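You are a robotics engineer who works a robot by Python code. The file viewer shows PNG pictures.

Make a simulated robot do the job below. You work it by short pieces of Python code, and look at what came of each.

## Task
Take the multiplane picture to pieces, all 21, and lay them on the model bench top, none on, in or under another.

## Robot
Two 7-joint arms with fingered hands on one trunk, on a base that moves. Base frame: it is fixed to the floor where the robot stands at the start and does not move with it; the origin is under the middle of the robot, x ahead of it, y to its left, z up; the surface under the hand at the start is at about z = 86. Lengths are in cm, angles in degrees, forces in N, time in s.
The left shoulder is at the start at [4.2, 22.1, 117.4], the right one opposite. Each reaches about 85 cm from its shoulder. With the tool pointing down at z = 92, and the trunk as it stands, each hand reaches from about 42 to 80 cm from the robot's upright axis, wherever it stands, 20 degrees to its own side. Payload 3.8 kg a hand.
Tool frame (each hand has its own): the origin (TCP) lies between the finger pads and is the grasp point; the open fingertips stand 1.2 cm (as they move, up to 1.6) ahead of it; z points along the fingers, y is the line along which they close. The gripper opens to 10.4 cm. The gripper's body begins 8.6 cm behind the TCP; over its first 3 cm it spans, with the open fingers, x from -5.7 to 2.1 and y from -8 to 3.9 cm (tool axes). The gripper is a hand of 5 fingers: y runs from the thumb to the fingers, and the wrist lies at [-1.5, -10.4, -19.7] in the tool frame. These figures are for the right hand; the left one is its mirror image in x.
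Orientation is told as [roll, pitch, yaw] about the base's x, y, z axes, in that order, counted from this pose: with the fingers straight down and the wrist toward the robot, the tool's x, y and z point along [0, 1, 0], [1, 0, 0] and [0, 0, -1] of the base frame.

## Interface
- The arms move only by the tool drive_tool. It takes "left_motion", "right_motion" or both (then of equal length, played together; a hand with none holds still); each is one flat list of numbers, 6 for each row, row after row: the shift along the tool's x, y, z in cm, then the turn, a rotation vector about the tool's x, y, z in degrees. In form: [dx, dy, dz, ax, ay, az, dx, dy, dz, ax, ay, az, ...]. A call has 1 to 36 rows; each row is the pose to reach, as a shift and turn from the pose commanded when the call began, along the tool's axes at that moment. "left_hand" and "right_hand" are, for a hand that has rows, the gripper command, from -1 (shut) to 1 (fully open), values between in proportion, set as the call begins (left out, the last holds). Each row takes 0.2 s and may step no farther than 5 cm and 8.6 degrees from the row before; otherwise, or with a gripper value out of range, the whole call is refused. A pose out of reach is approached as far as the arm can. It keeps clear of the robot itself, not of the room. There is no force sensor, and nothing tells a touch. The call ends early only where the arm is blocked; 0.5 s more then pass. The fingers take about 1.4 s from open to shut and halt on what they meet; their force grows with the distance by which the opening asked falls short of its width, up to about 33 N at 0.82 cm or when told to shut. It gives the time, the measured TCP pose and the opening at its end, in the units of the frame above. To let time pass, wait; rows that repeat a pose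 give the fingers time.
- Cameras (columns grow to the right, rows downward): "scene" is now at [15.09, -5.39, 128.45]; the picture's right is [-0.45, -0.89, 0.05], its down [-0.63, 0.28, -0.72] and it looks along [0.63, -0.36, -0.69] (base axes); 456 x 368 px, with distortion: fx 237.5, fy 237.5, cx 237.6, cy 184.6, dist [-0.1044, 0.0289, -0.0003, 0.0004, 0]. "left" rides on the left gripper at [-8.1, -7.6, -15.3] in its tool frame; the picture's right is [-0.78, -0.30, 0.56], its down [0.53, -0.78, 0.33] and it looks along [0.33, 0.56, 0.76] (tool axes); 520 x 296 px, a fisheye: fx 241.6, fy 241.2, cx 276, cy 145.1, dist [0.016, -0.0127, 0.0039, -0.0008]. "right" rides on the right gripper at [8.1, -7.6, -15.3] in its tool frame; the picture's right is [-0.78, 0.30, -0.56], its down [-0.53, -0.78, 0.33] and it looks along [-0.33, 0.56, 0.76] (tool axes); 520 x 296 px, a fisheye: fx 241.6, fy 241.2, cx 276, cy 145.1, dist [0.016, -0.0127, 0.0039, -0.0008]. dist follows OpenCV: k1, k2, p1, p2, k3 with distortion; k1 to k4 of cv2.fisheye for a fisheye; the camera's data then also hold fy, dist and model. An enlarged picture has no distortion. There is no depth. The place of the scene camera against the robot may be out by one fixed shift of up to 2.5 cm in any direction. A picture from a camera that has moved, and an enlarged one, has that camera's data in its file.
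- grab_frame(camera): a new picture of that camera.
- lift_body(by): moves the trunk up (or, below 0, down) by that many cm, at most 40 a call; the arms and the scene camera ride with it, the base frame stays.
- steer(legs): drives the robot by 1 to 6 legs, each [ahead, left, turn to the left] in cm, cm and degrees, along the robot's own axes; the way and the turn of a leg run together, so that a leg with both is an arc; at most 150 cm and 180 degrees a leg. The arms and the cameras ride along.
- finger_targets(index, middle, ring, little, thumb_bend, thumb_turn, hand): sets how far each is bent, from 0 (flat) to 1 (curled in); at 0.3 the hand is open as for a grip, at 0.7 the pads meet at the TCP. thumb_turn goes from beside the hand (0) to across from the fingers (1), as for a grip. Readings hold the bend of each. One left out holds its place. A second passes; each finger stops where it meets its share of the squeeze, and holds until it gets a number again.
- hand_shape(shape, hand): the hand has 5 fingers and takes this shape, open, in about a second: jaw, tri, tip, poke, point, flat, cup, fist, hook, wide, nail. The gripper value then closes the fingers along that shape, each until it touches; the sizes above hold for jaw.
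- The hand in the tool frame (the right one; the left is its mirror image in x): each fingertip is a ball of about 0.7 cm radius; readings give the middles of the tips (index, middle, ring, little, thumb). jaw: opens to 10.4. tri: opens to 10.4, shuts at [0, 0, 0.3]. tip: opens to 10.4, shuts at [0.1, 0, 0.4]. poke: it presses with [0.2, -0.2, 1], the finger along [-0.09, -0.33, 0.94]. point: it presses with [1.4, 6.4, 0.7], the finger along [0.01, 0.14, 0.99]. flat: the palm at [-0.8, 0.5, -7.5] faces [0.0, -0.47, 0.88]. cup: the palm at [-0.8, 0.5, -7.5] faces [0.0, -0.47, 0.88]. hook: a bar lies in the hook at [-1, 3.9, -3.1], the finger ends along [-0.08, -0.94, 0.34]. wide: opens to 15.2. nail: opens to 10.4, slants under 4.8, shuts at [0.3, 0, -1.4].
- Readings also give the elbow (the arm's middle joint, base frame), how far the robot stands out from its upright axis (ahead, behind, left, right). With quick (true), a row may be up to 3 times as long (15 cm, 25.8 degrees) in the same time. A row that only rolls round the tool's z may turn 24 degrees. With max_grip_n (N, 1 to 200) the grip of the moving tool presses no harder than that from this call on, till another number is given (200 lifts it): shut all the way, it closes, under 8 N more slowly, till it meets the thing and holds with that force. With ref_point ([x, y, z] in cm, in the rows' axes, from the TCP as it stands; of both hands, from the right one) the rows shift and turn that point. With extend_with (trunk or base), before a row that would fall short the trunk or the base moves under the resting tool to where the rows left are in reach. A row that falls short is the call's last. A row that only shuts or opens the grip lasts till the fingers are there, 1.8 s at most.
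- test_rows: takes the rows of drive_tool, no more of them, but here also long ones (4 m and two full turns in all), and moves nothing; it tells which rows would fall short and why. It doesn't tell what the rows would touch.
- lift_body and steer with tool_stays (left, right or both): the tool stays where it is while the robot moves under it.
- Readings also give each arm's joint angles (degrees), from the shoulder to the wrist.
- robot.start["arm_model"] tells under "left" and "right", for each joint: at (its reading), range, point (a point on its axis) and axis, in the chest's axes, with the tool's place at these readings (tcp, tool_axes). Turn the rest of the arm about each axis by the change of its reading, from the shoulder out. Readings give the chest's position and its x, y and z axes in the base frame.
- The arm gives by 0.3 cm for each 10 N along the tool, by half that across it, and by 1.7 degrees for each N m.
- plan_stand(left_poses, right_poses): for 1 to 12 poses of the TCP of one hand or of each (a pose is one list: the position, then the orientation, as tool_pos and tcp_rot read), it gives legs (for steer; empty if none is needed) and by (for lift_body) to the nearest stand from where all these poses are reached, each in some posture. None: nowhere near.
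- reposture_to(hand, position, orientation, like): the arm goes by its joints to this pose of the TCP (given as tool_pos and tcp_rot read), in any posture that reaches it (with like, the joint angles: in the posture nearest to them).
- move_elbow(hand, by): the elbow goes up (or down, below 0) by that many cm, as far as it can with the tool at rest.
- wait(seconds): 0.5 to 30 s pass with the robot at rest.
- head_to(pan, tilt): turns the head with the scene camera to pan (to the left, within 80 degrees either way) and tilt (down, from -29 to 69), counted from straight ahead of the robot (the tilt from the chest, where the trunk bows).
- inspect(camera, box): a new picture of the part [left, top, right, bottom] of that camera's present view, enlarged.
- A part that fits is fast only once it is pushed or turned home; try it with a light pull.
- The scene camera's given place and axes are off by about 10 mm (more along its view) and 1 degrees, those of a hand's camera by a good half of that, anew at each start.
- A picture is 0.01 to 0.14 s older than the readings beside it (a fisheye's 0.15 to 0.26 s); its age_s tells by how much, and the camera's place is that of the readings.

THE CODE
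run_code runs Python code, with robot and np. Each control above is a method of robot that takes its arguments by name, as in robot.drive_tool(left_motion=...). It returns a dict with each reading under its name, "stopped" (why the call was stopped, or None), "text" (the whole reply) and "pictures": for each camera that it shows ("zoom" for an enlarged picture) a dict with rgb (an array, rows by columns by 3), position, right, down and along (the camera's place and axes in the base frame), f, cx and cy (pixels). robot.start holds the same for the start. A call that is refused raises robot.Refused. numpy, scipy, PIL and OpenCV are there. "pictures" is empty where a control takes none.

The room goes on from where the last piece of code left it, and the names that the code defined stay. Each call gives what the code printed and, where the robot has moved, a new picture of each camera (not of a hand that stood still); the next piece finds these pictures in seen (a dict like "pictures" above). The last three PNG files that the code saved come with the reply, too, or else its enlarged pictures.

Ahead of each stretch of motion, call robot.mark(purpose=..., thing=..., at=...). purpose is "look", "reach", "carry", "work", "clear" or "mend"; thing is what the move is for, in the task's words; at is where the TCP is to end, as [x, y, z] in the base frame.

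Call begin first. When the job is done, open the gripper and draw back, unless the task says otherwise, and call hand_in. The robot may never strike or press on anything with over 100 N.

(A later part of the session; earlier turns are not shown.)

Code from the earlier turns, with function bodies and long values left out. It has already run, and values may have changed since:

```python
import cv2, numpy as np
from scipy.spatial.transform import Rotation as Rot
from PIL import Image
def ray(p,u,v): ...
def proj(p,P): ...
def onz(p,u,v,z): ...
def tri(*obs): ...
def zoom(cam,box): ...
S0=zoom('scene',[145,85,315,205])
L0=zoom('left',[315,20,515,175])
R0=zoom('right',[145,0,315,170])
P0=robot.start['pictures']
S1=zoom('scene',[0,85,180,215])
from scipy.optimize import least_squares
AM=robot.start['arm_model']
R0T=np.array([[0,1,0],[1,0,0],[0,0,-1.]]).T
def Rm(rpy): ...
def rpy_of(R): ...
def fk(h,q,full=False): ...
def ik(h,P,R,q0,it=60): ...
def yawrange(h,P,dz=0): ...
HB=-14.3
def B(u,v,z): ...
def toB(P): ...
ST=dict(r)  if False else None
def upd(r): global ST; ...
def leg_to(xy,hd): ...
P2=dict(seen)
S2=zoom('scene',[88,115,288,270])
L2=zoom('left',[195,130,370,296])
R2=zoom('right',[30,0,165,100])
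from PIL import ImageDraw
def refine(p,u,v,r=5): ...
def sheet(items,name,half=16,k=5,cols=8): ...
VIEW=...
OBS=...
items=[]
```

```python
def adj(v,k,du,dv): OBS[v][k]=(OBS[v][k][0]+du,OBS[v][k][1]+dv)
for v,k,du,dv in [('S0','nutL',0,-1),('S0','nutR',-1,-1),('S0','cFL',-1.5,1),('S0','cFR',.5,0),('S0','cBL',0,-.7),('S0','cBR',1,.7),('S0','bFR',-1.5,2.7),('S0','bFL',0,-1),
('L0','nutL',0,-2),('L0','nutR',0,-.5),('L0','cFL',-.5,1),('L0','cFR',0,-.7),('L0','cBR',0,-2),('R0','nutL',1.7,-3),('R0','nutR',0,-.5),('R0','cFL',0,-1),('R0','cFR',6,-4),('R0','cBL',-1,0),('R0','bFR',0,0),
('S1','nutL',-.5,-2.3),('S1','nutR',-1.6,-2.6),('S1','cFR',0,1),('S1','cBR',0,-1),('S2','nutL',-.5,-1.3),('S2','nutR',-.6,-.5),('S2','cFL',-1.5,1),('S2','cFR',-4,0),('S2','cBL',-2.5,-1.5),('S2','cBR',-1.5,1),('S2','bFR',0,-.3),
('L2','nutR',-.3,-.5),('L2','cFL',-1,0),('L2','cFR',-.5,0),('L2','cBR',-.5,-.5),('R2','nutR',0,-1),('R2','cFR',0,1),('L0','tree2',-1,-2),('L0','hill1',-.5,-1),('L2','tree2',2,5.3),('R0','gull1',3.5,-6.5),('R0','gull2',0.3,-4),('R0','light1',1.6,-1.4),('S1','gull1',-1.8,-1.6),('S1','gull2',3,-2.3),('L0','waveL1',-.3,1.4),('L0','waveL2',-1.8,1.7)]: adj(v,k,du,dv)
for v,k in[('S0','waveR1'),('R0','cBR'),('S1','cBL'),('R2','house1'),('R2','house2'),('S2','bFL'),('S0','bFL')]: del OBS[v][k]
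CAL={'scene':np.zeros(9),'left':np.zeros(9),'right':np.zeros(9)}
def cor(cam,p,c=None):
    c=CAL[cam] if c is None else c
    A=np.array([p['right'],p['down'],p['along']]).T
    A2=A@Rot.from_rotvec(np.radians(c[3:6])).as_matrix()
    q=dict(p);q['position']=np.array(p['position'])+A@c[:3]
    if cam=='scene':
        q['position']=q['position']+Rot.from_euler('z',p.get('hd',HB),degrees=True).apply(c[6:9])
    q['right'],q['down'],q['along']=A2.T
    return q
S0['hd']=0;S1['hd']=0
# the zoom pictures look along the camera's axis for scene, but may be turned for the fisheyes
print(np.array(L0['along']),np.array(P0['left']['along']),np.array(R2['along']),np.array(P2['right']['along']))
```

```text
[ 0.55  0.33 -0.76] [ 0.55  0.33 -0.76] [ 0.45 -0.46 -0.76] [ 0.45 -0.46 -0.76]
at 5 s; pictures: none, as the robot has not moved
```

```python
PTS={}
TOOLOBS=[]  # (cam, pic, known base point, u, v, sigma cm)
def ba(verbose=True):
    names=sorted({k for o in OBS.values() for k in o});cnt={k:sum(k in o for o in OBS.values()) for k in names}
    names=[k for k in names if cnt[k]>=2];vs=list(OBS)
    X0=[PTS[k] if k in PTS else tri(*[(cor(*VIEW[v]),*OBS[v][k]) for v in OBS if k in OBS[v]])[0] for k in names]
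    cams=['scene','left','right'];ix={k:i for i,k in enumerate(names)}
    sig={'scene':np.array([.6,.6,1,.7,.7,.7,1.2,1.2,1.2]),'left':np.array([.4,.4,.6,.45,.45,.45,.01,.01,.01]),'right':np.array([.4,.4,.6,.45,.45,.45,.01,.01,.01])}
    nv=len(vs)
    def res(x,lab=None):
        C={c:x[9*i:9*i+9] for i,c in enumerate(cams)};V=x[27:27+6*nv].reshape(-1,6);X=x[27+6*nv:].reshape(-1,3);out=[]
        for j,v in enumerate(vs):
            cam,p=VIEW[v];q=cor(cam,p,C[cam]+np.r_[V[j],0,0,0]);ks=[k for k in OBS[v] if k in ix]
            if not ks: continue
            e=(proj(q,X[[ix[k] for k in ks]])-np.array([OBS[v][k] for k in ks]))/max(0.7,p['f']/1000)
            out.append(e.ravel())
            if lab is not None: lab+= [(v,k,ee) for k,ee in zip(ks,e)]
        for cam,p,P,u,v,s in TOOLOBS:
            o,d=ray(cor(cam,p,C[cam]),u,v);w=P-o;out.append((w-d*(w@d))/s)
        for c in cams: out.append(C[c]/sig[c])
        out.append((V/[.06,.06,.06,.08,.08,.08]).ravel())
        for grp in (['cFL','cFR','cBL','cBR'],['nutL','nutR'],['waveL1','waveL2','waveR1','waveR2','fish1','fish2','gull1','gull2']):
            z=X[[ix[k] for k in grp if k in ix],2];out.append((z-z.mean())/0.05)
        return np.concatenate(out)
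    x0=np.r_[np.concatenate([CAL[c] for c in cams]),np.zeros(6*nv),np.ravel(X0)]
    s=least_squares(res,x0,loss='soft_l1',f_scale=1.5,max_nfev=40)
    for i,c in enumerate(cams):CAL[c]=s.x[9*i:9*i+9]
    for k,P in zip(names,s.x[27+6*nv:].reshape(-1,3)):PTS[k]=P
    lab=[];res(s.x,lab)
    if verbose:
        print('rms',np.sqrt(np.mean([e@e for _,_,e in lab])));print([(v,k,e.round(1)) for v,k,e in lab if np.linalg.norm(e)>2.5])
        for c in cams:print(c,CAL[c])
    return s
s=ba()
for k,P in PTS.items():print(k,P,toB(P))
for a,b in[('cFL','cFR'),('cBL','cBR'),('cFL','cBL'),('cFR','cBR'),('nutL','nutR')]:
    d=PTS[b]-PTS[a];print(a,b,np.linalg.norm(d),np.degrees(np.arctan2(d[1],d[0])))
```

```text
rms 0.6790271280076279
[('R0', 'cFR', array([ 2.5, -0.5])), ('S2', 'bFR', array([ 2.5, -1.6]))]
scene [ 0.53  0.1   1.21  0.02 -0.02  0.17 -0.9  -0.09 -1.34]
left [-0.11  0.24 -0.87  0.19  0.45 -0.1   0.   -0.   -0.  ]
right [ 0.03 -0.32  0.73 -0.23 -0.01  0.12 -0.   -0.    0.  ]
air1 [ 69.82 -33.28  88.6 ] [26.73 31.09 88.6 ]
air2 [ 68.64 -34.62  88.6 ] [28.32 30.27 88.6 ]
bFR [ 43.77 -35.78  86.59] [35.59  6.46 86.59]
boat1 [ 54.62 -33.62  93.43] [30.81 16.44 93.43]
boat2 [ 53.44 -35.01  93.47] [32.45 15.64 93.47]
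cBL [ 81.21 -25.81  96.05] [16.67 40.28 96.05]
cBR [ 60.23 -50.    96.06] [45.31 25.92 96.06]
cFL [ 64.53 -11.5   96.08] [ 6.93 20.58 96.08]
cFR [ 43.66 -35.69  96.05] [35.53  6.34 96.05]
cloudR1 [ 63.73 -37.25  88.58] [32.08 26.17 88.58]
cloudR2 [ 62.57 -38.63  88.55] [33.71 25.38 88.55]
fish1 [ 57.79 -25.08  96.24] [21.75 17.4  96.24]
fish2 [ 56.67 -26.41  96.22] [23.32 16.64 96.22]
gull1 [ 64.98 -33.32  96.17] [27.97 26.41 96.17]
gull2 [ 63.8  -34.69  96.18] [29.58 25.59 96.18]
hill1 [ 66.86 -28.37  90.61] [22.7  27.01 90.61]
hill2 [ 65.7  -29.72  90.59] [24.3  26.21 90.59]
house1 [ 60.32 -34.09  90.62] [29.86 22.08 90.62]
house2 [ 59.18 -35.45  90.59] [31.46 21.31 90.59]
light1 [ 71.55 -23.71  90.51] [17.03 30.39 90.51]
light2 [ 70.34 -22.54  90.42] [16.19 28.94 90.42]
nutL [ 74.39 -21.45  97.71] [14.14 32.59 97.71]
nutR [ 54.96 -43.99  97.72] [40.78 19.33 97.72]
ship1 [ 62.03 -26.3   93.42] [21.89 21.82 93.42]
ship2 [ 60.84 -27.64  93.45] [23.48 20.99 93.45]
sun1 [ 60.93 -42.91  88.62] [38.26 24.85 88.62]
tree1 [ 56.68 -40.05  90.58] [36.53 20.02 90.58]
tree2 [ 55.34 -38.85  90.55] [35.7  18.43 90.55]
waveL1 [ 63.17 -18.35  96.17] [13.9  20.96 96.17]
waveL2 [ 61.97 -19.67  96.21] [15.48 20.11 96.21]
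waveR1 [ 51.52 -31.77  96.2 ] [29.79 12.98 96.2 ]
waveR2 [ 50.38 -33.14  96.18] [31.4  12.21 96.18]
cFL cFR 31.944740934300608 -130.7744982606819
cBL cBR 32.02829243896336 -130.92861248431848
cFL cBL 21.978501835805663 -40.612086673414254
cFR cBR 21.892261059397796 -40.829857261206485
nutL nutR 29.75571686017745 -130.75703843503362
at 5 s; pictures: none, as the robot has not moved
```

```python
def setpic():
    global PC,EA,EB,YP
    PC=np.mean([PTS[k] for k in['cFL','cFR','cBL','cBR']],0);PC[2]=0
    d=PTS['cFR']-PTS['cFL']+PTS['cBR']-PTS['cBL']+PTS['nutR']-PTS['nutL'];d[2]=0;EA=d/np.linalg.norm(d);EB=np.array([-EA[1],EA[0],0]);YP=np.degrees(np.arctan2(EB[1],EB[0]))
setpic();print(PC,YP)
def Pc(a,b,z): return PC+a*EA+b*EB+np.array([0,0,z])
def toP(P): P=np.array(P)-PC;return np.array([P@EA,P@EB,P[2]])
def ortho(cam,p,z,ar=(-17,17),br=(-12,12),k=30,F=None,grid=1):
    F=F or Pc
    q=cor(cam,p);a=np.arange(ar[0],ar[1],1/k);b=np.arange(br[1],br[0],-1/k);A,Bb=np.meshgrid(a,b)
    o=F(0,0,z);ea=F(1,0,z)-o;eb=F(0,1,z)-o
    W=o+A.reshape(-1,1)*ea+Bb.reshape(-1,1)*eb;uv=proj(q,W).astype(np.float32)
    im=cv2.remap(p['rgb'],uv[:,0].reshape(A.shape),uv[:,1].reshape(A.shape),cv2.INTER_CUBIC)
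    im=Image.fromarray(im);d=ImageDraw.Draw(im)
    for i in range(int(np.ceil(ar[0])),int(ar[1])+1):
        if i%grid: continue
        for j in range(int(np.ceil(br[0])),int(br[1])+1):
            if j%grid: continue
            x,y=(i-ar[0])*k,(br[1]-j)*k;s=3 if(i%5==0 and j%5==0) else 0.8
            d.ellipse([x-s,y-s,x+s,y+s],fill=(255,0,255))
        d.text(((i-ar[0])*k-3,0),str(i),fill=(0,255,255))
    for j in range(int(np.ceil(br[0])),int(br[1])+1):
        if j%grid==0:d.text((0,(br[1]-j)*k-5),str(j),fill=(0,255,255))
    return im
ortho('left',L0,96.2).save('a.png');ortho('right',R0,96.2).save('b.png');ortho('scene',S2,96.2).save('c.png')
for k,P in PTS.items():print(k,toP(P))
```

```text
[ 62.41 -30.75   0.  ] -40.821618116171344
air1 [-2.93  7.27 88.6 ]
air2 [-1.14  7.24 88.6 ]
bFR [ 15.99 -10.82  86.59]
boat1 [ 7.26 -4.02 93.43]
boat2 [ 9.09 -4.01 93.47]
cBL [-16.03  11.    96.05]
cBR [15.99 10.94 96.06]
cFL [-15.95 -10.98  96.08]
cFR [ 15.99 -10.95  96.05]
cloudR1 [ 4.05  5.25 88.58]
cloudR2 [ 5.86  5.28 88.55]
fish1 [-1.28 -7.2  96.24]
fish2 [ 0.47 -7.18 96.22]
gull1 [ 0.26  3.63 96.17]
gull2 [ 2.07  3.62 96.18]
hill1 [-4.71  1.82 90.61]
hill2 [-2.93  1.82 90.59]
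house1 [ 3.89  0.61 90.62]
house2 [ 5.67  0.62 90.59]
light1 [-11.3    2.31  90.51]
light2 [-11.4    0.63  90.42]
nutL [-14.87   2.99  97.71]
nutR [14.89  3.02 97.72]
ship1 [-3.12 -3.19 93.42]
ship2 [-1.33 -3.22 93.45]
sun1 [10.17  6.83 88.62]
tree1 [10.78  1.74 90.58]
tree2 [10.75 -0.05 90.55]
waveL1 [-9.89 -7.53 96.17]
waveL2 [-8.1  -7.58 96.21]
waveR1 [ 7.89 -7.58 96.2 ]
waveR2 [ 9.67 -7.54 96.18]
at 5 s; pictures: a.png, b.png, c.png
```

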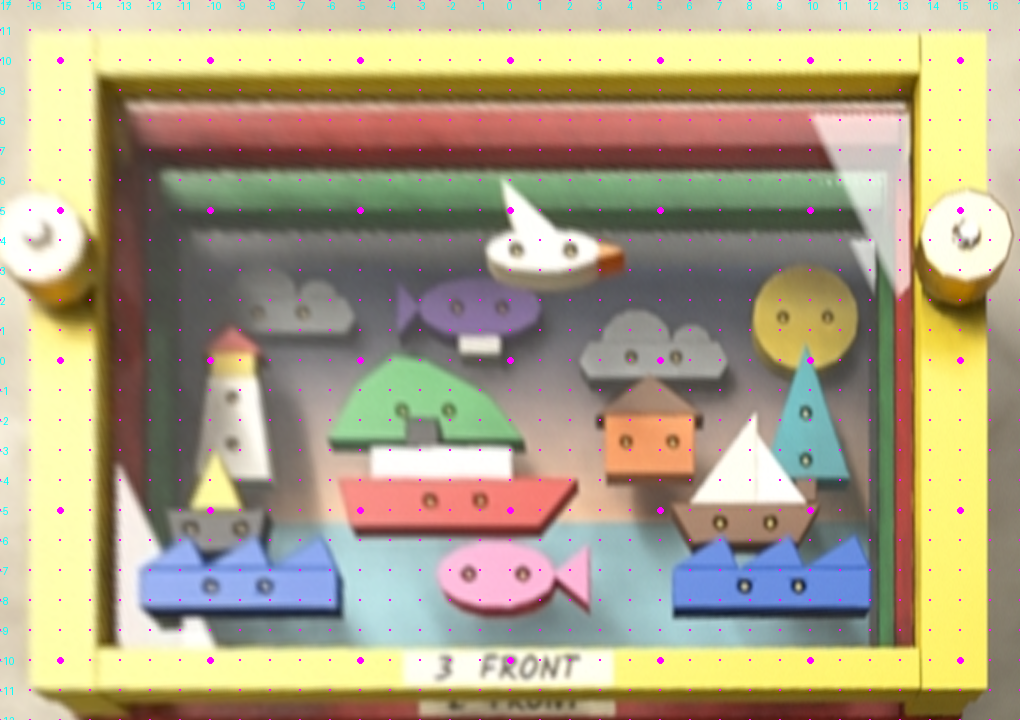

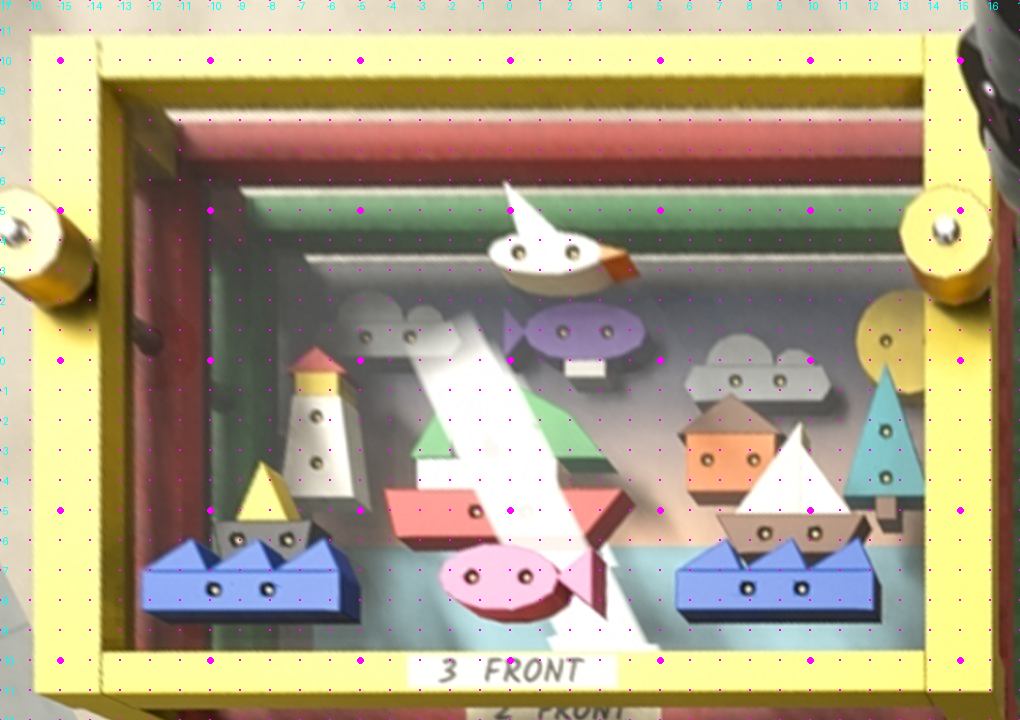

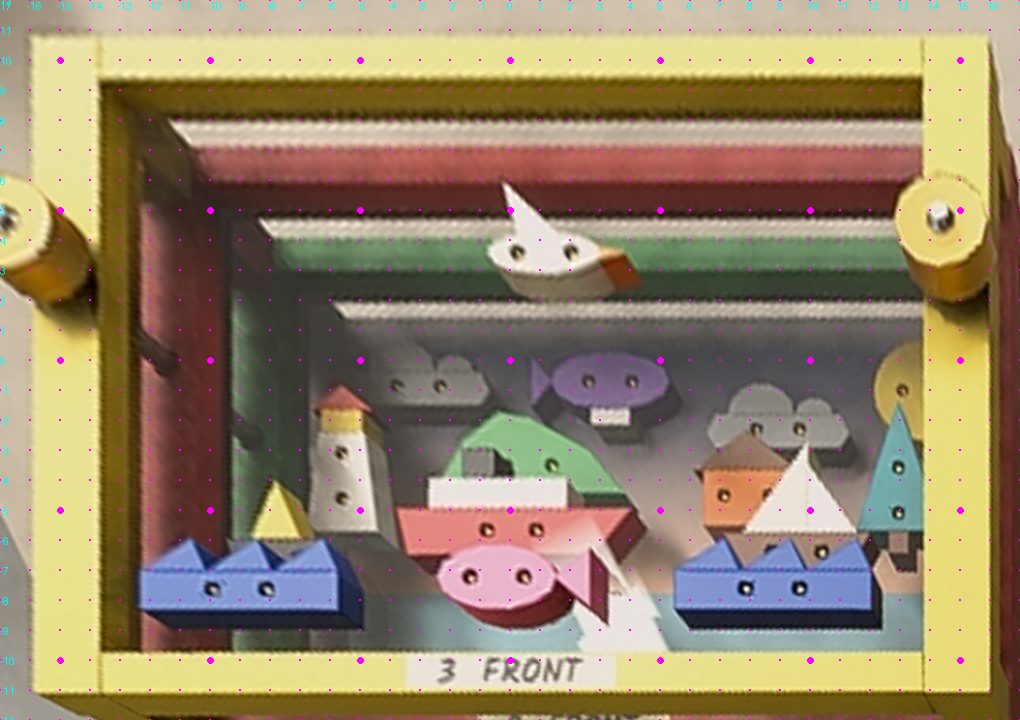

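```python
from scipy.spatial.transform import Slerp
CMD={}
def pose(h): return np.array(ST[h+'_tool_pos']),Rm(ST[h+'_tcp_rot'])
for h in('left','right'):CMD[h]=pose(h)
def Ry(yaw,pitch=0,roll=0):
    # yaw about base z, then pitch about the yawed y (fingers forward <0), roll about the yawed x
    return Rot.from_euler('z',yaw,degrees=True).as_matrix()@Rot.from_euler('xy',[roll,pitch],degrees=True).as_matrix()@R0T
def seg(P0_,R0_,P1_,R1_,step=3.5,ang=7.5,n=None):
    a=np.degrees(Rot.from_matrix(R0_.T@R1_).magnitude());d=np.linalg.norm(P1_-P0_)
    n=n or max(1,int(np.ceil(max(d/step,a/ang)-1e-6)));rv=Rot.from_matrix(R0_.T@R1_).as_rotvec()
    return [(P0_+(P1_-P0_)*i/n,R0_@Rot.from_rotvec(rv*i/n).as_matrix()) for i in range(1,n+1)]
def rows(h,poses,start=None):
    P,R=start or CMD[h];out=[]
    for p,r in poses: out+=list(R.T@(p-P))+list(np.degrees(Rot.from_matrix(R.T@r).as_rotvec()))
    return [float(x) for x in out]
def path(h,wps,start=None):
    P,R=start or CMD[h];out=[]
    for w in wps:
        p=np.array(w[0],float);r=R if w[1] is None else w[1];kw=w[2] if len(w)>2 else {}
        out+=seg(P,R,p,r,**kw);P,R=p,r
    return out
def show(r,hs):
    print('t',r['time'],'stopped:',r['stopped'])
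    for h in hs:
        P,R=pose(h);print(h,'P',P,'pic',toP(P),'rot',r[h+'_tcp_rot'],'err',P-CMD[h][0],'open',r[h+'_opening'],'q',r[h+'_joint angles'])
        t=np.array(r[h+'_fingertips']);print('   tips idx',t[0],'th',t[4],'mid',t[1],'bend',r[h+'_bend'])
def drive(left=None,right=None,lh=None,rh=None,quiet=False,**kw):
    mv={h:list(p) for h,p in(('left',left),('right',right)) if p};n=max(len(p) for p in mv.values())
    for h in mv: mv[h]+=[mv[h][-1]]*(n-len(mv[h]))
    for i in range(0,n,36):
        a={h+'_motion':rows(h,p[i:i+36]) for h,p in mv.items()}
        if i==0:
            if lh is not None:a['left_hand']=float(lh)
            if rh is not None:a['right_hand']=float(rh)
        r=upd(robot.drive_tool(**a,**kw))
        for h,p in mv.items():CMD[h]=p[i:i+36][-1]
        if r['stopped']:
            print('STOPPED',r['text'][:600])
            for h in mv:CMD[h]=pose(h)
            break
    if not quiet: show(r,mv)
    return r
def test(left=None,right=None):
    a={h+'_motion':rows(h,p) for h,p in(('left',left),('right',right)) if p}
    t=robot.test_rows(**a)['text'];return t[:900]
def g(op): return 2*op/10.4-1
G=Pc(1.15,3.6,96.2)
pr=path('right',[(Pc(1.15,3.6,104),Ry(YP))])
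print(len(pr),test(right=pr))
pl=path('left',[(Pc(-16,-7.3,112),Ry(YP))]);print(len(pl),test(left=pl))
robot.mark(purpose='reach',thing='gull figure',at=list(Pc(1.15,3.6,96.5)))
r=upd(robot.hand_shape(shape='nail',hand='right'));print(r['text'])
```

```text
15 right hand would fall short: row 9, 10, 11, 12, 13, 14, 15 (row 9: the arm would meet the other arm; short by 1.3 cm and 1.0 degrees; another posture of the arm reaches the last pose; with extend_with the robot looks for a place from which the rows are in reach)
right fingertips at the last pose, as now bent (base frame): [[69.3, -37.5, 103.9], [68.2, -38.8, 103.8], [67.1, -40.1, 104.2], [66.0, -41.1, 106.1], [60.0, -30.3, 104.0]]
10 every row is in reach
left fingertips at the last pose, as now bent (base frame): [[71.3, -18.2, 111.8], [72.5, -17.0, 111.7], [73.7, -15.8, 112.1], [74.4, -14.4, 114.0], [62.9, -10.1, 111.9]]
time: 6.0
left_tool_pos: [51.27, -44.36, 117.22]
left_tcp_rot: [0.0, 0.0, -14.3]
left_opening: 10.37
left_shape: jaw
left_bend: [0.3, 0.3, 0.3, 0.3, 0.3, 0.97]
left_fingertips: [[-0.56, 5.86, 0.35], [1.15, 5.91, 0.35], [2.84, 5.95, -0.02], [4.25, 5.68, -1.89], [0.07, -5.94, 0.22]]
left_joint angles: [104.7, 3.9, -65.8, 85.9, 58.3, -107.2, 70.9]
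left_elbow: [43.61, -10.35, 122.99]
right_tool_pos: [28.83, -68.42, 116.43]
right_tcp_rot: [-0.1, 0.0, -14.3]
right_opening: 10.33
right_shape: nail
right_bend: [0.31, 0.92, 0.93, 0.93, 0.3, 0.97]
right_fingertips: [[0.12, 5.78, 0.27], [-0.86, -0.44, -4.58], [-2.47, -0.69, -5.19], [-3.68, -0.86, -5.71], [0.02, -5.94, 0.24]]
right_joint angles: [18.4, 66.9, 42.9, 129.9, 83.1, -115.2, 25.2]
right_elbow: [2.13, -73.63, 108.47]
trunk travel left (down, up): [-25.0, 20.6]
robot x, y, heading: [6.31, -23.48, -14.6]
stands out: [56.4, 38.8, 35.2, 57.0]
chest position: [6.57, -23.36, 117.81]
chest axes: [[0.9625, -0.2468, -0.1129], [0.2484, 0.9687, 0.0001], [0.1093, -0.0282, 0.9936]]
head pan, tilt: [-3.1, 35.9]
at 6 s; pictures: scene
```

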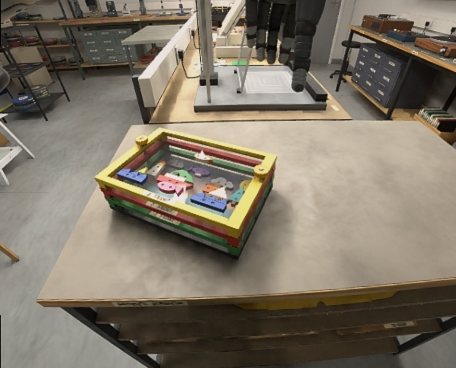

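```python
def both(l,r_,n=None):
    # resample two one-leg moves to one length
    n=n or max(len(seg(*CMD['left'],*l)),len(seg(*CMD['right'],*r_)))
    return seg(*CMD['left'],*l,n=n),seg(*CMD['right'],*r_,n=n)
pl=seg(*CMD['left'],Pc(-25,-6,111),Ry(YP),step=4.2)
pr=seg(*CMD['right'],Pc(1.8,3.6,103),Ry(YP),step=3.6)
pl+= [pl[-1]]*(len(pr)-len(pl))
t=test(left=pl,right=pr);print(t)
if 'fall short' not in t:
    r=drive(left=pl,right=pr,rh=g(3.6))
```

```text
right hand would fall short: row 12, 13, 14, 15 (row 12: joint 1, 2 at its end (1 is at the shoulder); short by 3.0 cm and 2.0 degrees; another posture of the arm reaches the last pose; with extend_with the robot looks for a place from which the rows are in reach)
left fingertips at the last pose, as now bent (base frame): [[78.2, -12.2, 110.8], [79.4, -11.0, 110.7], [80.6, -9.8, 111.1], [81.3, -8.5, 113.0], [69.7, -4.1, 110.9]]
right fingertips at the last pose, as now bent (base frame): [[68.5, -38.4, 102.9], [63.2, -35.1, 107.8], [61.9, -36.1, 108.4], [61.0, -36.8, 108.9], [59.6, -30.8, 103.0]]
at 6 s; pictures: scene
```

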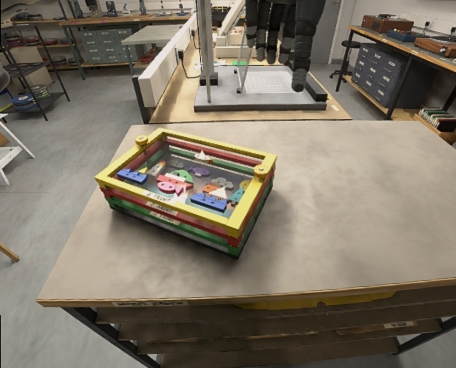

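```python
def chest(): return np.array(ST['chest position']),np.array(ST['chest axes']).T
def sols(h,P,R,n=60,seed=0,ch=None):
    c,A=ch or chest();rng=np.random.default_rng(seed);lo,hi=np.array(AM[h]['range']).T;out=[]
    for i in range(n):
        q,e=ik(h,A.T@(P-c),A.T@R,lo+(hi-lo)*rng.uniform(.1,.9,7),80)
        if e<0.1:
            el=c+A@fk(h,q,True)[2][3];out.append((q,el,np.minimum(q-lo,hi-q).min()))
    return out
for q,el,m in sorted(sols('right',Pc(1.8,3.6,98),Ry(YP)),key=lambda s:s[1][2]):print(q.round(0),toB(el).round(0),round(m))
for i in range(1,16,1):
    pass
q=np.array(ST['right_joint angles']);c,A=chest()
for p,R in pr:
    q,e=ik('right',A.T@(p-c),A.T@R,q);print(q.round(0),round(e,2))
```

```text
[  54.  -22.  -26.   75.  -27. -104.   49.] [ 43.  -7. 101.] 1
[  54.  -22.  -26.   75.  -27. -104.   49.] [ 43.  -7. 101.] 1
[  54.  -22.  -26.   75.  -27. -104.   49.] [ 43.  -7. 101.] 1
[  54.  -22.  -26.   75.  -27. -104.   49.] [ 43.  -7. 101.] 1
[  54.  -22.  -26.   75.  -27. -104.   49.] [ 43.  -7. 101.] 1
[  54.  -22.  -26.   75.  -27. -104.   49.] [ 43.  -7. 101.] 1
[  54.  -22.  -26.   75.  -27. -104.   49.] [ 43.  -7. 101.] 1
[  54.  -22.  -26.   75.  153.  104. -131.] [ 43.  -7. 101.] 1
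[  54.  -22.  -26.   75.  -26. -104.   49.] [ 43.  -7. 101.] 1
[  54.  -21.  -27.   75.  154.  104. -131.] [ 43.  -7. 101.] 2
[  56.  -18.  -31.   75.  160.  105. -127.] [ 44.  -6. 102.] 4
[  56.  -18.  -31.   75.  160.  105. -127.] [ 44.  -6. 102.] 4
[  57.  -16.  -33.   75.  -17. -106.   55.] [ 45.  -6. 102.] 7
[  59.  -13.  -36.   75.  -12. -107.   57.] [ 46.  -5. 102.] 8
[  65.   -7.  -45.   75.    1. -107.   65.] [ 49.  -3. 104.] 8
[  78.    2.  -65.   75. -153.  104. -100.] [ 53.  -1. 109.] 11
[ 87.   5. -77.  75.  40. -99.  87.] [ 55.   0. 113.] 16
[  87.    5.  -77.   75. -140.   99.  -93.] [ 55.   0. 113.] 16
[ 89.   6. -80.  75.  43. -98.  89.] [ 55.   0. 114.] 17
[ 93.   6. -85.  75.  48. -96.  91.] [ 55.   1. 116.] 19
[ 93.   6. -85.  75.  49. -95.  92.] [ 55.   1. 116.] 20
[  94.    7.  -86.   75. -130.   95.  -88.] [ 55.   1. 116.] 20
[ 103.    6.  -98.   75. -118.   88.  -83.] [ 55.   0. 120.] 27
[ 108.    5. -104.   75.   67.  -84.   98.] [ 55.   0. 122.] 28
[ 109.    5. -106.   75.   69.  -83.   99.] [ 54.   0. 123.] 28
[ 110.    5. -107.   75.   70.  -83.   99.] [ 54.   0. 123.] 28
[ 116.    2. -115.   75.   78.  -77.  101.] [ 53.  -1. 126.] 25
[ 121.   -1. -123.   75.  -94.   72.  -79.] [ 52.  -2. 128.] 22
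[ 122.   -1. -124.   75.  -93.   71.  -79.] [ 52.  -2. 128.] 22
[ 129.   -7. -135.   75.  -81.   62.  -79.] [ 49.  -3. 131.] 12
[ 136.  -15. -146.   75.  -66.   53.  -82.] [ 46.  -6. 133.] 1
[  18.   70.   37.  133.   83. -110.   32.] 0.01
[  20.   77.   29.  134.   83. -103.   40.] 0.02
[ 21.  90.  20. 135.  86. -90.  49.] 0.0
[ 16. 110.  17. 134.  92. -73.  57.] 0.0
[  6. 120.  24. 133.  93. -66.  65.] 0.0
[ -2. 129.  29. 130.  94. -62.  73.] 0.01
[ -9. 136.  33. 127.  94. -59.  79.] 0.01
[-14. 144.  36. 123.  94. -58.  85.] 0.01
[-24. 146.  45. 119.  91. -63.  90.] 0.0
[-38. 146.  58. 113.  84. -73.  93.] 0.03
[-65. 146.  84. 107.  69. -91.  91.] 0.02
[-65. 146.  83. 107.  68. -86.  94.] 2.38
[-65. 146.  81. 106.  67. -80.  96.] 4.78
[-65. 146.  79. 106.  66. -74.  99.] 7.24
[-65. 146.  77. 106.  65. -69. 102.] 9.76
at 6 s; pictures: none, as the robot has not moved
```

```python
def curve(h,pts,R1,step=3.8,ang=7.5,n=None,start=None,rot=(0,1),ease=True):
    # smooth Bezier through control points; rotation spread over part rot of the way
    P0_,R0_=start or CMD[h];C=np.array([P0_]+[np.array(p,float) for p in pts]);t=np.linspace(0,1,400)
    W=C[None].repeat(400,0)
    while W.shape[1]>1: W=W[:,:-1]*(1-t)[:,None,None]+W[:,1:]*t[:,None,None]
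    W=W[:,0];s=np.r_[0,np.cumsum(np.linalg.norm(np.diff(W,axis=0),axis=1))];Ltot=max(s[-1],1e-6)
    R1=R0_ if R1 is None else R1
    rv=Rot.from_matrix(R0_.T@R1).as_rotvec();a=np.degrees(np.linalg.norm(rv))
    n=n or max(1,int(np.ceil(max(Ltot/step,a/ang/(rot[1]-rot[0])))))
    f=np.arange(1,n+1)/n;out=[]
    for x in f:
        p=np.array([np.interp(x*Ltot,s,W[:,i]) for i in range(3)]) if Ltot>1e-5 else P0_
        out.append((p,R0_@Rot.from_rotvec(rv*np.clip((x-rot[0])/(rot[1]-rot[0]),0,1)).as_matrix()))
    return out
def simq(h,poses):
    q=np.array(ST[h+'_joint angles']);c,A=chest();o=[]
    for p,R in poses:
        q,e=ik(h,A.T@(p-c),A.T@R,q);o.append(np.r_[q,e])
    return np.array(o)
print(toB(CMD['right'][0]),toB(Pc(1.8,3.6,103)))
pr=curve('right',[B(68,22,110),Pc(1.8,3.6,103)],Ry(YP),step=4)
pl=seg(*CMD['left'],Pc(-25,-6,111),Ry(YP),step=4.2);pl+= [pl[-1]]*(len(pr)-len(pl))
print(simq('right',pr).round(0))
t=test(left=pl,right=pr);print(t)
```

```text
[ 70.92   0.05 116.42] [ 29.33  25.7  103.  ]
[[  18.   71.   35.  128.   80. -107.   28.    0.]
 [  19.   79.   25.  126.   80.  -97.   33.    0.]
 [  19.   99.   12.  123.   87.  -77.   41.    0.]
 [   6.  115.   16.  121.   92.  -63.   49.    0.]
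 [  -5.  123.   22.  119.   92.  -58.   56.    0.]
 [ -12.  132.   27.  116.   93.  -55.   64.    0.]
 [ -19.  139.   31.  113.   93.  -53.   71.    0.]
 [ -24.  146.   34.  109.   93.  -53.   78.    0.]
 [ -35.  146.   47.  105.   87.  -62.   83.    0.]
 [ -52.  146.   66.  101.   77.  -75.   86.    0.]
 [ -65.  146.   80.  100.   68.  -82.   88.    2.]
 [ -65.  146.   79.  102.   67.  -78.   93.    4.]
 [ -65.  146.   78.  104.   66.  -73.   97.    7.]
 [ -65.  146.   77.  106.   65.  -69.  102.   10.]]
right hand would fall short: row 11, 12, 13, 14 (row 11: joint 1, 2 at its end (1 is at the shoulder); short by 1.8 cm and 1.0 degrees; another posture of the arm reaches the last pose; with extend_with the robot looks for a place from which the rows are in reach)
left fingertips at the last pose, as now bent (base frame): [[78.2, -12.2, 110.8], [79.4, -11.0, 110.7], [80.6, -9.8, 111.1], [81.3, -8.5, 113.0], [69.7, -4.1, 110.9]]
right fingertips at the last pose, as now bent (base frame): [[68.5, -38.4, 102.9], [63.2, -35.1, 107.8], [61.9, -36.1, 108.4], [61.0, -36.8, 108.9], [59.6, -30.8, 103.0]]
at 6 s; pictures: scene
```

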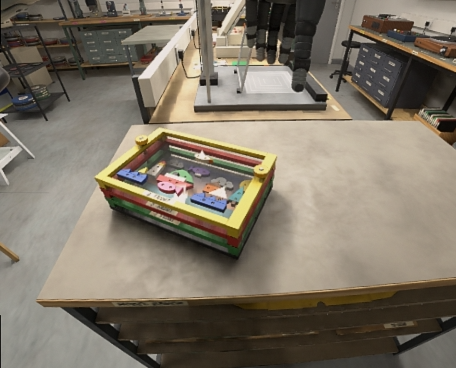

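```python
c,A=chest()
qg,e=ik('right',A.T@(Pc(1.8,3.6,105)-c),A.T@Ry(YP),[93,6,-85,75,48,-96,91]);print(qg,e)
q0=np.array(ST['right_joint angles'])
for f in np.linspace(0,1,8):
    p,R=fk('right',q0+(qg-q0)*f);print(toB(c+A@p),rpy_of(A@R))
pl=seg(*CMD['left'],Pc(-25,-6,111),Ry(YP),step=4.2)
print(simq('left',pl).round(0)[-1])
robot.mark(purpose='reach',thing='left wave figure',at=list(Pc(-25,-6,111)))
r=drive(left=pl)
robot.mark(purpose='reach',thing='gull figure',at=list(Pc(1.8,3.6,105)))
r=upd(robot.reposture_to(hand='right',position=list(Pc(1.8,3.6,105)),orientation=[0,0,YP],like=list(qg)))
CMD['right']=(Pc(1.8,3.6,105),Ry(YP));show(r,['right']);print(r['chest position'])
```

```text
[  98.86    5.43  -80.6    72.85   51.83 -100.31   87.18] 0.009472420838840777
[ 71.02   0.15 116.59] [ -0.03   0.02 -14.46]
[ 68.32   5.62 113.33] [ 15.67   5.35 -18.39]
[ 62.67  11.27 110.61] [ 25.93  12.77 -18.94]
[ 54.6   16.02 108.7 ] [ 29.84  19.94 -18.44]
[ 45.53  19.16 107.28] [ 26.82  24.69 -20.08]
[ 37.33  20.95 105.86] [ 17.91  24.32 -25.69]
[ 31.68  22.67 104.62] [  7.28  16.25 -33.59]
[ 29.33  25.69 105.  ] [  0.    -0.01 -40.82]
[ 87.  51. -52.  74.  80. -81.  -9.   0.]
t 8.7 stopped: None
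left P [ 74.31  -7.88 110.87] pic [-25.09  -5.94 110.87] rot [-0.3, 0.0, -40.9] err [ 0.1   0.03 -0.13] open 10.37 q [89.9, 52.3, -56.2, 73.4, 83.1, -79.5, -8.7]
   tips idx [-0.56  5.86  0.35] th [ 0.07 -5.94  0.22] mid [1.15 5.91 0.35] bend [0.3, 0.3, 0.3, 0.3, 0.3, 0.97]
t 12.5 stopped: None
right P [ 64.02 -34.41 105.02] pic [  1.72   3.61 105.02] rot [-0.1, -0.1, -40.7] err [0.06 0.06 0.02] open 10.41 q [98.8, 5.2, -80.1, 72.6, 51.4, -100.6, 86.7]
   tips idx [0.12 5.82 0.25] th [ 0.01 -5.95  0.11] mid [-0.78 -0.44 -4.71] bend [0.3, 0.93, 0.95, 0.96, 0.3, 0.97]
[6.63, -23.26, 117.76]
at 13 s; pictures: scene, right, left
```

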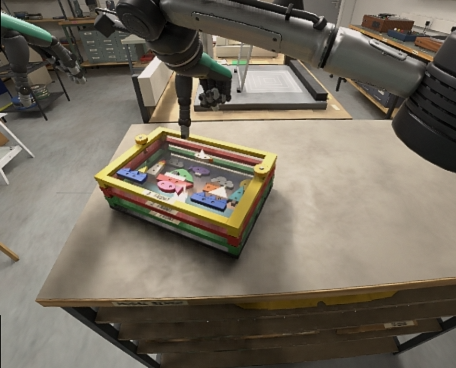

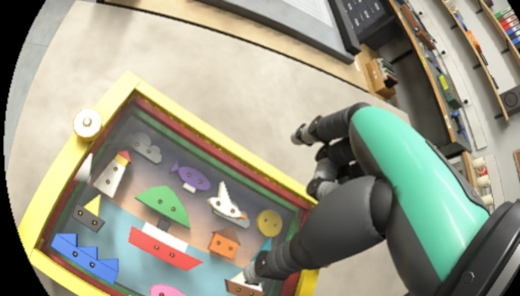

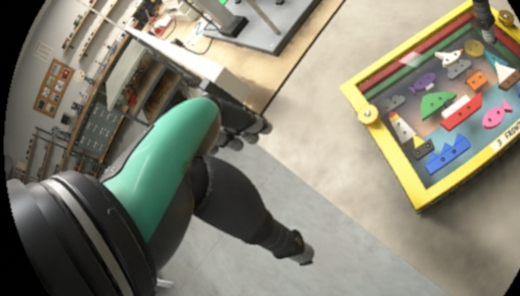

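```python
def addview(name,cam,box,keys=None,r=None,extra={}):
    p=zoom(cam,box);VIEW[name]=(cam,p);q=cor(cam,p);o={};H,W=p['rgb'].shape[:2]
    for k in (keys or [k for k in PTS if k[-1] in '12']):
        u,v=proj(q,PTS[k])[0];rad=r or int(np.clip(round(0.48*p['f']/np.linalg.norm(PTS[k]-q['position'])),4,14))
        if rad+8<u<W-rad-8 and rad+8<v<H-rad-8:
            try:o[k]=refine(p,u,v,rad)
            except Exception: pass
    o.update(extra);OBS[name]=o;return p
R3=addview('R3','right',[20,90,300,296]);L3=addview('L3','left',[335,10,520,215])
sheet([(vn+k,VIEW[vn][1],*OBS[vn][k]) for vn in('R3','L3') for k in OBS[vn]],'a.png',half=12,k=4,cols=12)
Image.fromarray(R3['rgb']).save('b.png');Image.fromarray(L3['rgb']).save('c.png')
for vn in('R3','L3'):
    q=cor(*VIEW[vn]);print(vn,[(k,(np.array(uv)-proj(q,PTS[k])[0]).round(1).tolist()) for k,uv in OBS[vn].items()])
    print({k:proj(q,PTS[k])[0].round(1).tolist() for k in['nutL','cFL','cBL','cBR']})
```

```text
R3 [('air1', [0.4, 0.6]), ('air2', [0.3, 0.5]), ('boat1', [1.1, 1.5]), ('boat2', [0.9, 1.3]), ('cloudR1', [-1.3, 2.3]), ('cloudR2', [0.1, -0.7]), ('fish1', [0.7, 2.0]), ('fish2', [0.8, 2.8]), ('gull1', [0.6, 1.5]), ('gull2', [0.7, 1.2]), ('hill1', [0.1, 1.3]), ('hill2', [0.2, 1.3]), ('house1', [0.6, 1.0]), ('house2', [0.6, 1.3]), ('light1', [-0.2, 1.2]), ('light2', [0.1, 3.0]), ('ship1', [0.2, 2.2]), ('ship2', [0.5, 1.7]), ('sun1', [0.2, 0.4]), ('tree1', [0.1, 0.3]), ('tree2', [3.4, -3.5]), ('waveL1', [-1.1, 3.6]), ('waveL2', [0.2, 2.8]), ('waveR1', [1.2, 2.5]), ('waveR2', [1.4, 3.0])]
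{'nutL': [238.4, 53.6], 'cFL': [-7.0, 245.8], 'cBL': [290.2, 3.1], 'cBR': [489.8, 133.0]}
L3 [('air1', [0.3, -0.0]), ('air2', [0.2, -0.3]), ('boat1', [1.3, 0.3]), ('boat2', [0.2, -0.7]), ('cloudR1', [1.7, 0.6]), ('cloudR2', [1.7, 0.7]), ('fish1', [2.0, 1.9]), ('fish2', [2.7, 1.7]), ('gull1', [2.1, 0.9]), ('gull2', [-0.7, 0.2]), ('hill1', [1.4, 1.1]), ('hill2', [1.7, 0.9]), ('house1', [1.8, 1.0]), ('house2', [2.1, 0.8]), ('light1', [0.8, 0.1]), ('light2', [2.2, -0.0]), ('ship1', [1.8, 1.2]), ('ship2', [1.9, 1.2]), ('sun1', [1.4, 0.7]), ('tree1', [2.5, 0.8]), ('tree2', [0.1, -1.7]), ('waveL1', [2.1, 2.2]), ('waveL2', [2.2, 1.9]), ('waveR1', [2.3, 1.8]), ('waveR2', [3.3, 1.7])]
{'nutL': [172.3, 396.8], 'cFL': [225.0, 484.2], 'cBL': [146.8, 374.9], 'cBR': [351.2, 229.7]}
at 13 s; pictures: a.png, b.png, c.png
```

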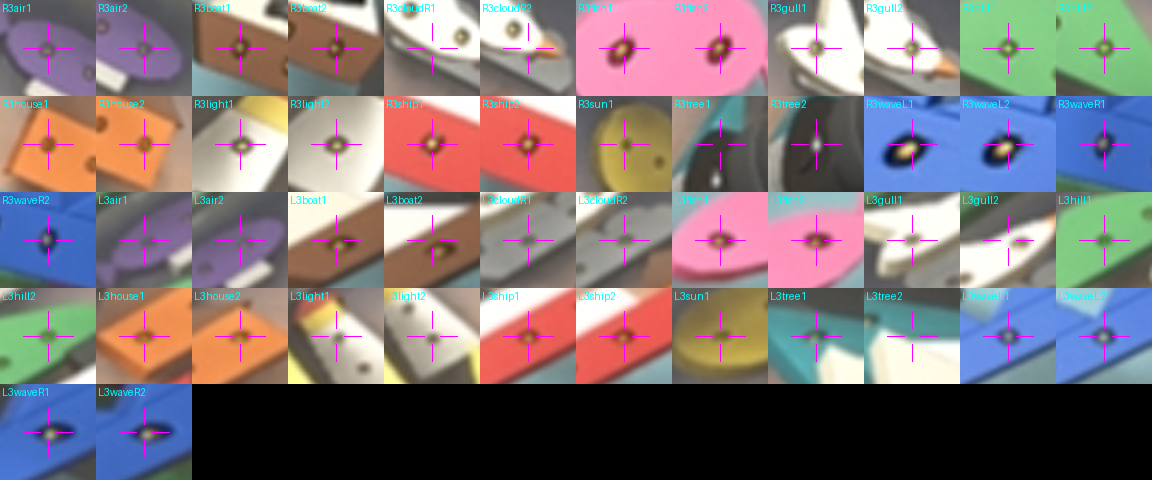

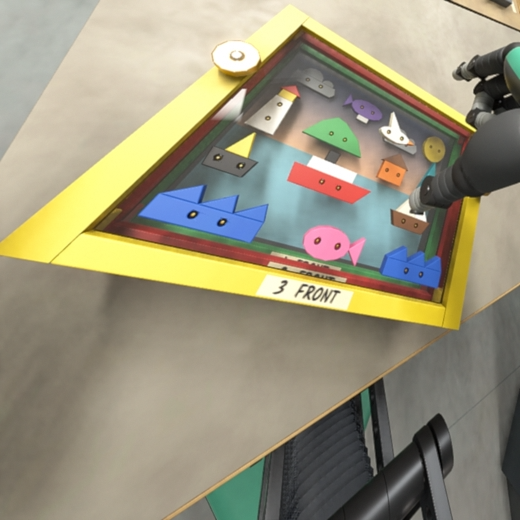

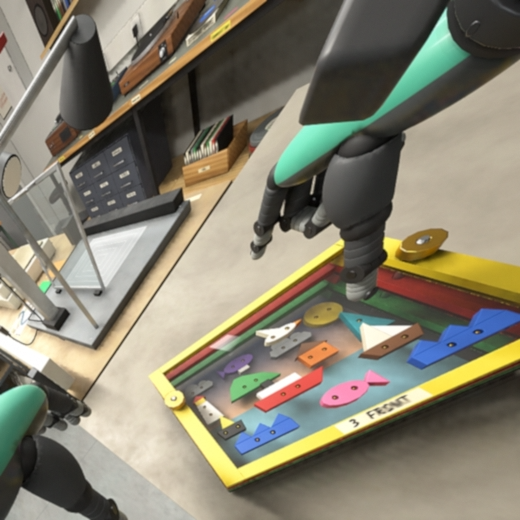

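```python
for v,k in[('R3','cloudR1'),('R3','cloudR2'),('R3','tree1'),('R3','tree2'),('L3','gull2'),('L3','tree2'),('L3','boat1'),('L3','boat2')]:del OBS[v][k]
OBS['R3'].update(nutL=(236.5,54.5));OBS['L3'].update(nutR=(423,240),nutL=(173.5,397))
s=ba();setpic();print(PC,YP)
for k in['cFL','cFR','nutL','nutR','gull1','gull2','fish1','fish2','waveL1','waveR1','ship1','hill1','sun1','bFR']:print(k,toP(PTS[k]))
def tips(h):
    P,R=pose(h);return P+np.array(ST[h+'_fingertips'])@R.T
def circ(p,cam,pts,rad=0.7,name=None):
    q=cor(cam,p);im=Image.fromarray(p['rgb']);d=ImageDraw.Draw(im)
    for P in pts:
        w=P-q['position'];w/=np.linalg.norm(w);e1=np.cross(w,[0.3,0.2,1]);e1/=np.linalg.norm(e1);e2=np.cross(w,e1)
        t=np.linspace(0,2*np.pi,24);uv=proj(q,P+rad*(np.outer(np.cos(t),e1)+np.outer(np.sin(t),e2)))
        for u,v in uv:d.point((u,v),fill=(255,0,255));d.point((u+1,v),fill=(255,0,255))
    if name:im.save(name)
    return im
T=tips('right')
for i,nm in((0,'a.png'),(4,'b.png')):
    u,v=proj(cor('right',seen['right']),T[i])[0];circ(zoom('right',[u-30,v-30,u+30,min(v+30,296)]),'right',[T[i]],name=nm)
u,v=proj(cor('scene',seen['scene']),T[[0,4]].mean(0))[0];circ(zoom('scene',[u-38,v-38,u+38,v+38]),'scene',T[[0,4]],name='c.png')
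```

```text
rms 0.7023358827737897
[('R0', 'cFR', array([ 2.9, -0.5])), ('S2', 'bFR', array([ 2.4, -1.6]))]
scene [ 0.52  0.1   1.22  0.07 -0.13  0.09 -1.03  0.04 -1.3 ]
left [-0.34  0.34 -0.9   0.09  0.49 -0.23  0.   -0.    0.  ]
right [-0.18 -0.34  0.62 -0.12  0.02  0.12 -0.    0.   -0.  ]
[ 62.34 -30.5    0.  ] -40.711215793087874
cFL [-15.93 -10.98  96.17]
cFR [ 15.99 -10.95  96.14]
nutL [-14.88   2.99  97.79]
nutR [14.88  3.02 97.8 ]
gull1 [ 0.27  3.62 96.27]
gull2 [ 2.07  3.62 96.27]
fish1 [-1.29 -7.19 96.31]
fish2 [ 0.48 -7.19 96.31]
waveL1 [-9.88 -7.54 96.26]
waveR1 [ 7.88 -7.57 96.28]
ship1 [-3.11 -3.2  93.5 ]
hill1 [-4.71  1.81 90.7 ]
sun1 [10.16  6.84 88.7 ]
bFR [ 15.97 -10.81  86.69]
at 13 s; pictures: a.png, b.png, c.png
```

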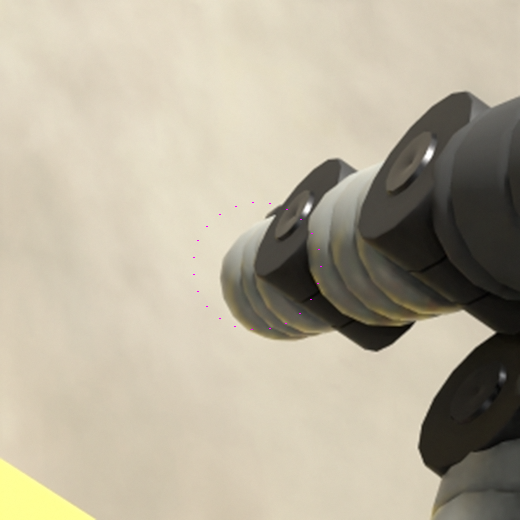

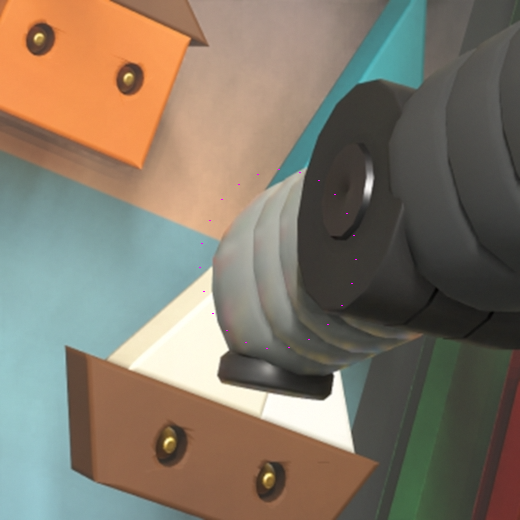

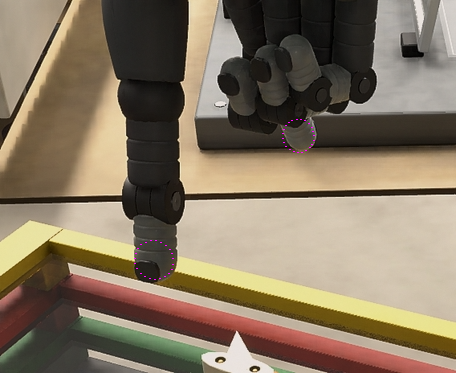

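```python
robot.mark(purpose='reach',thing='gull figure',at=list(Pc(1.8,3.6,95.3)))
pr=path('right',[(Pc(1.8,3.6,98),Ry(YP),dict(n=5))])
r=drive(right=pr,rh=g(3.0))
T=tips('right');print(toP(T[0]),toP(T[4]))
u,v=proj(cor('right',seen['right']),T[[0,4]].mean(0))[0];Ra=zoom('right',[u-60,v-60,u+60,v+60]);circ(Ra,'right',T[[0,4]],name='a.png')
u,v=proj(cor('scene',seen['scene']),T[[0,4]].mean(0))[0];Sa=zoom('scene',[u-38,v-38,u+38,v+38]);circ(Sa,'scene',T[[0,4]],name='b.png')
La=robot.grab_frame(camera='left')['pictures']['left']
u,v=proj(cor('left',La),T[[0,4]].mean(0))[0];La=zoom('left',[u-35,v-35,u+35,v+35]);circ(La,'left',T[[0,4]],name='c.png')
```

```text
t 14.6 stopped: None
right P [ 63.96 -34.3   98.08] pic [ 1.82  3.71 98.08] rot [-0.1, 0.0, -40.6] err [ 0.07 -0.09  0.08] open 3.1 q [92.5, 6.2, -84.2, 74.7, 47.6, -95.9, 90.9]
   tips idx [ 0.23  2.21 -1.44] th [ 0.24 -2.29 -1.53] mid [-0.93 -0.37 -4.72] bend [0.7, 0.93, 0.95, 0.96, 0.5, 1.0]
[ 1.59  5.92 99.52] [ 1.58  1.42 99.61]
at 15 s; pictures: scene, right, a.png, b.png, c.png
```

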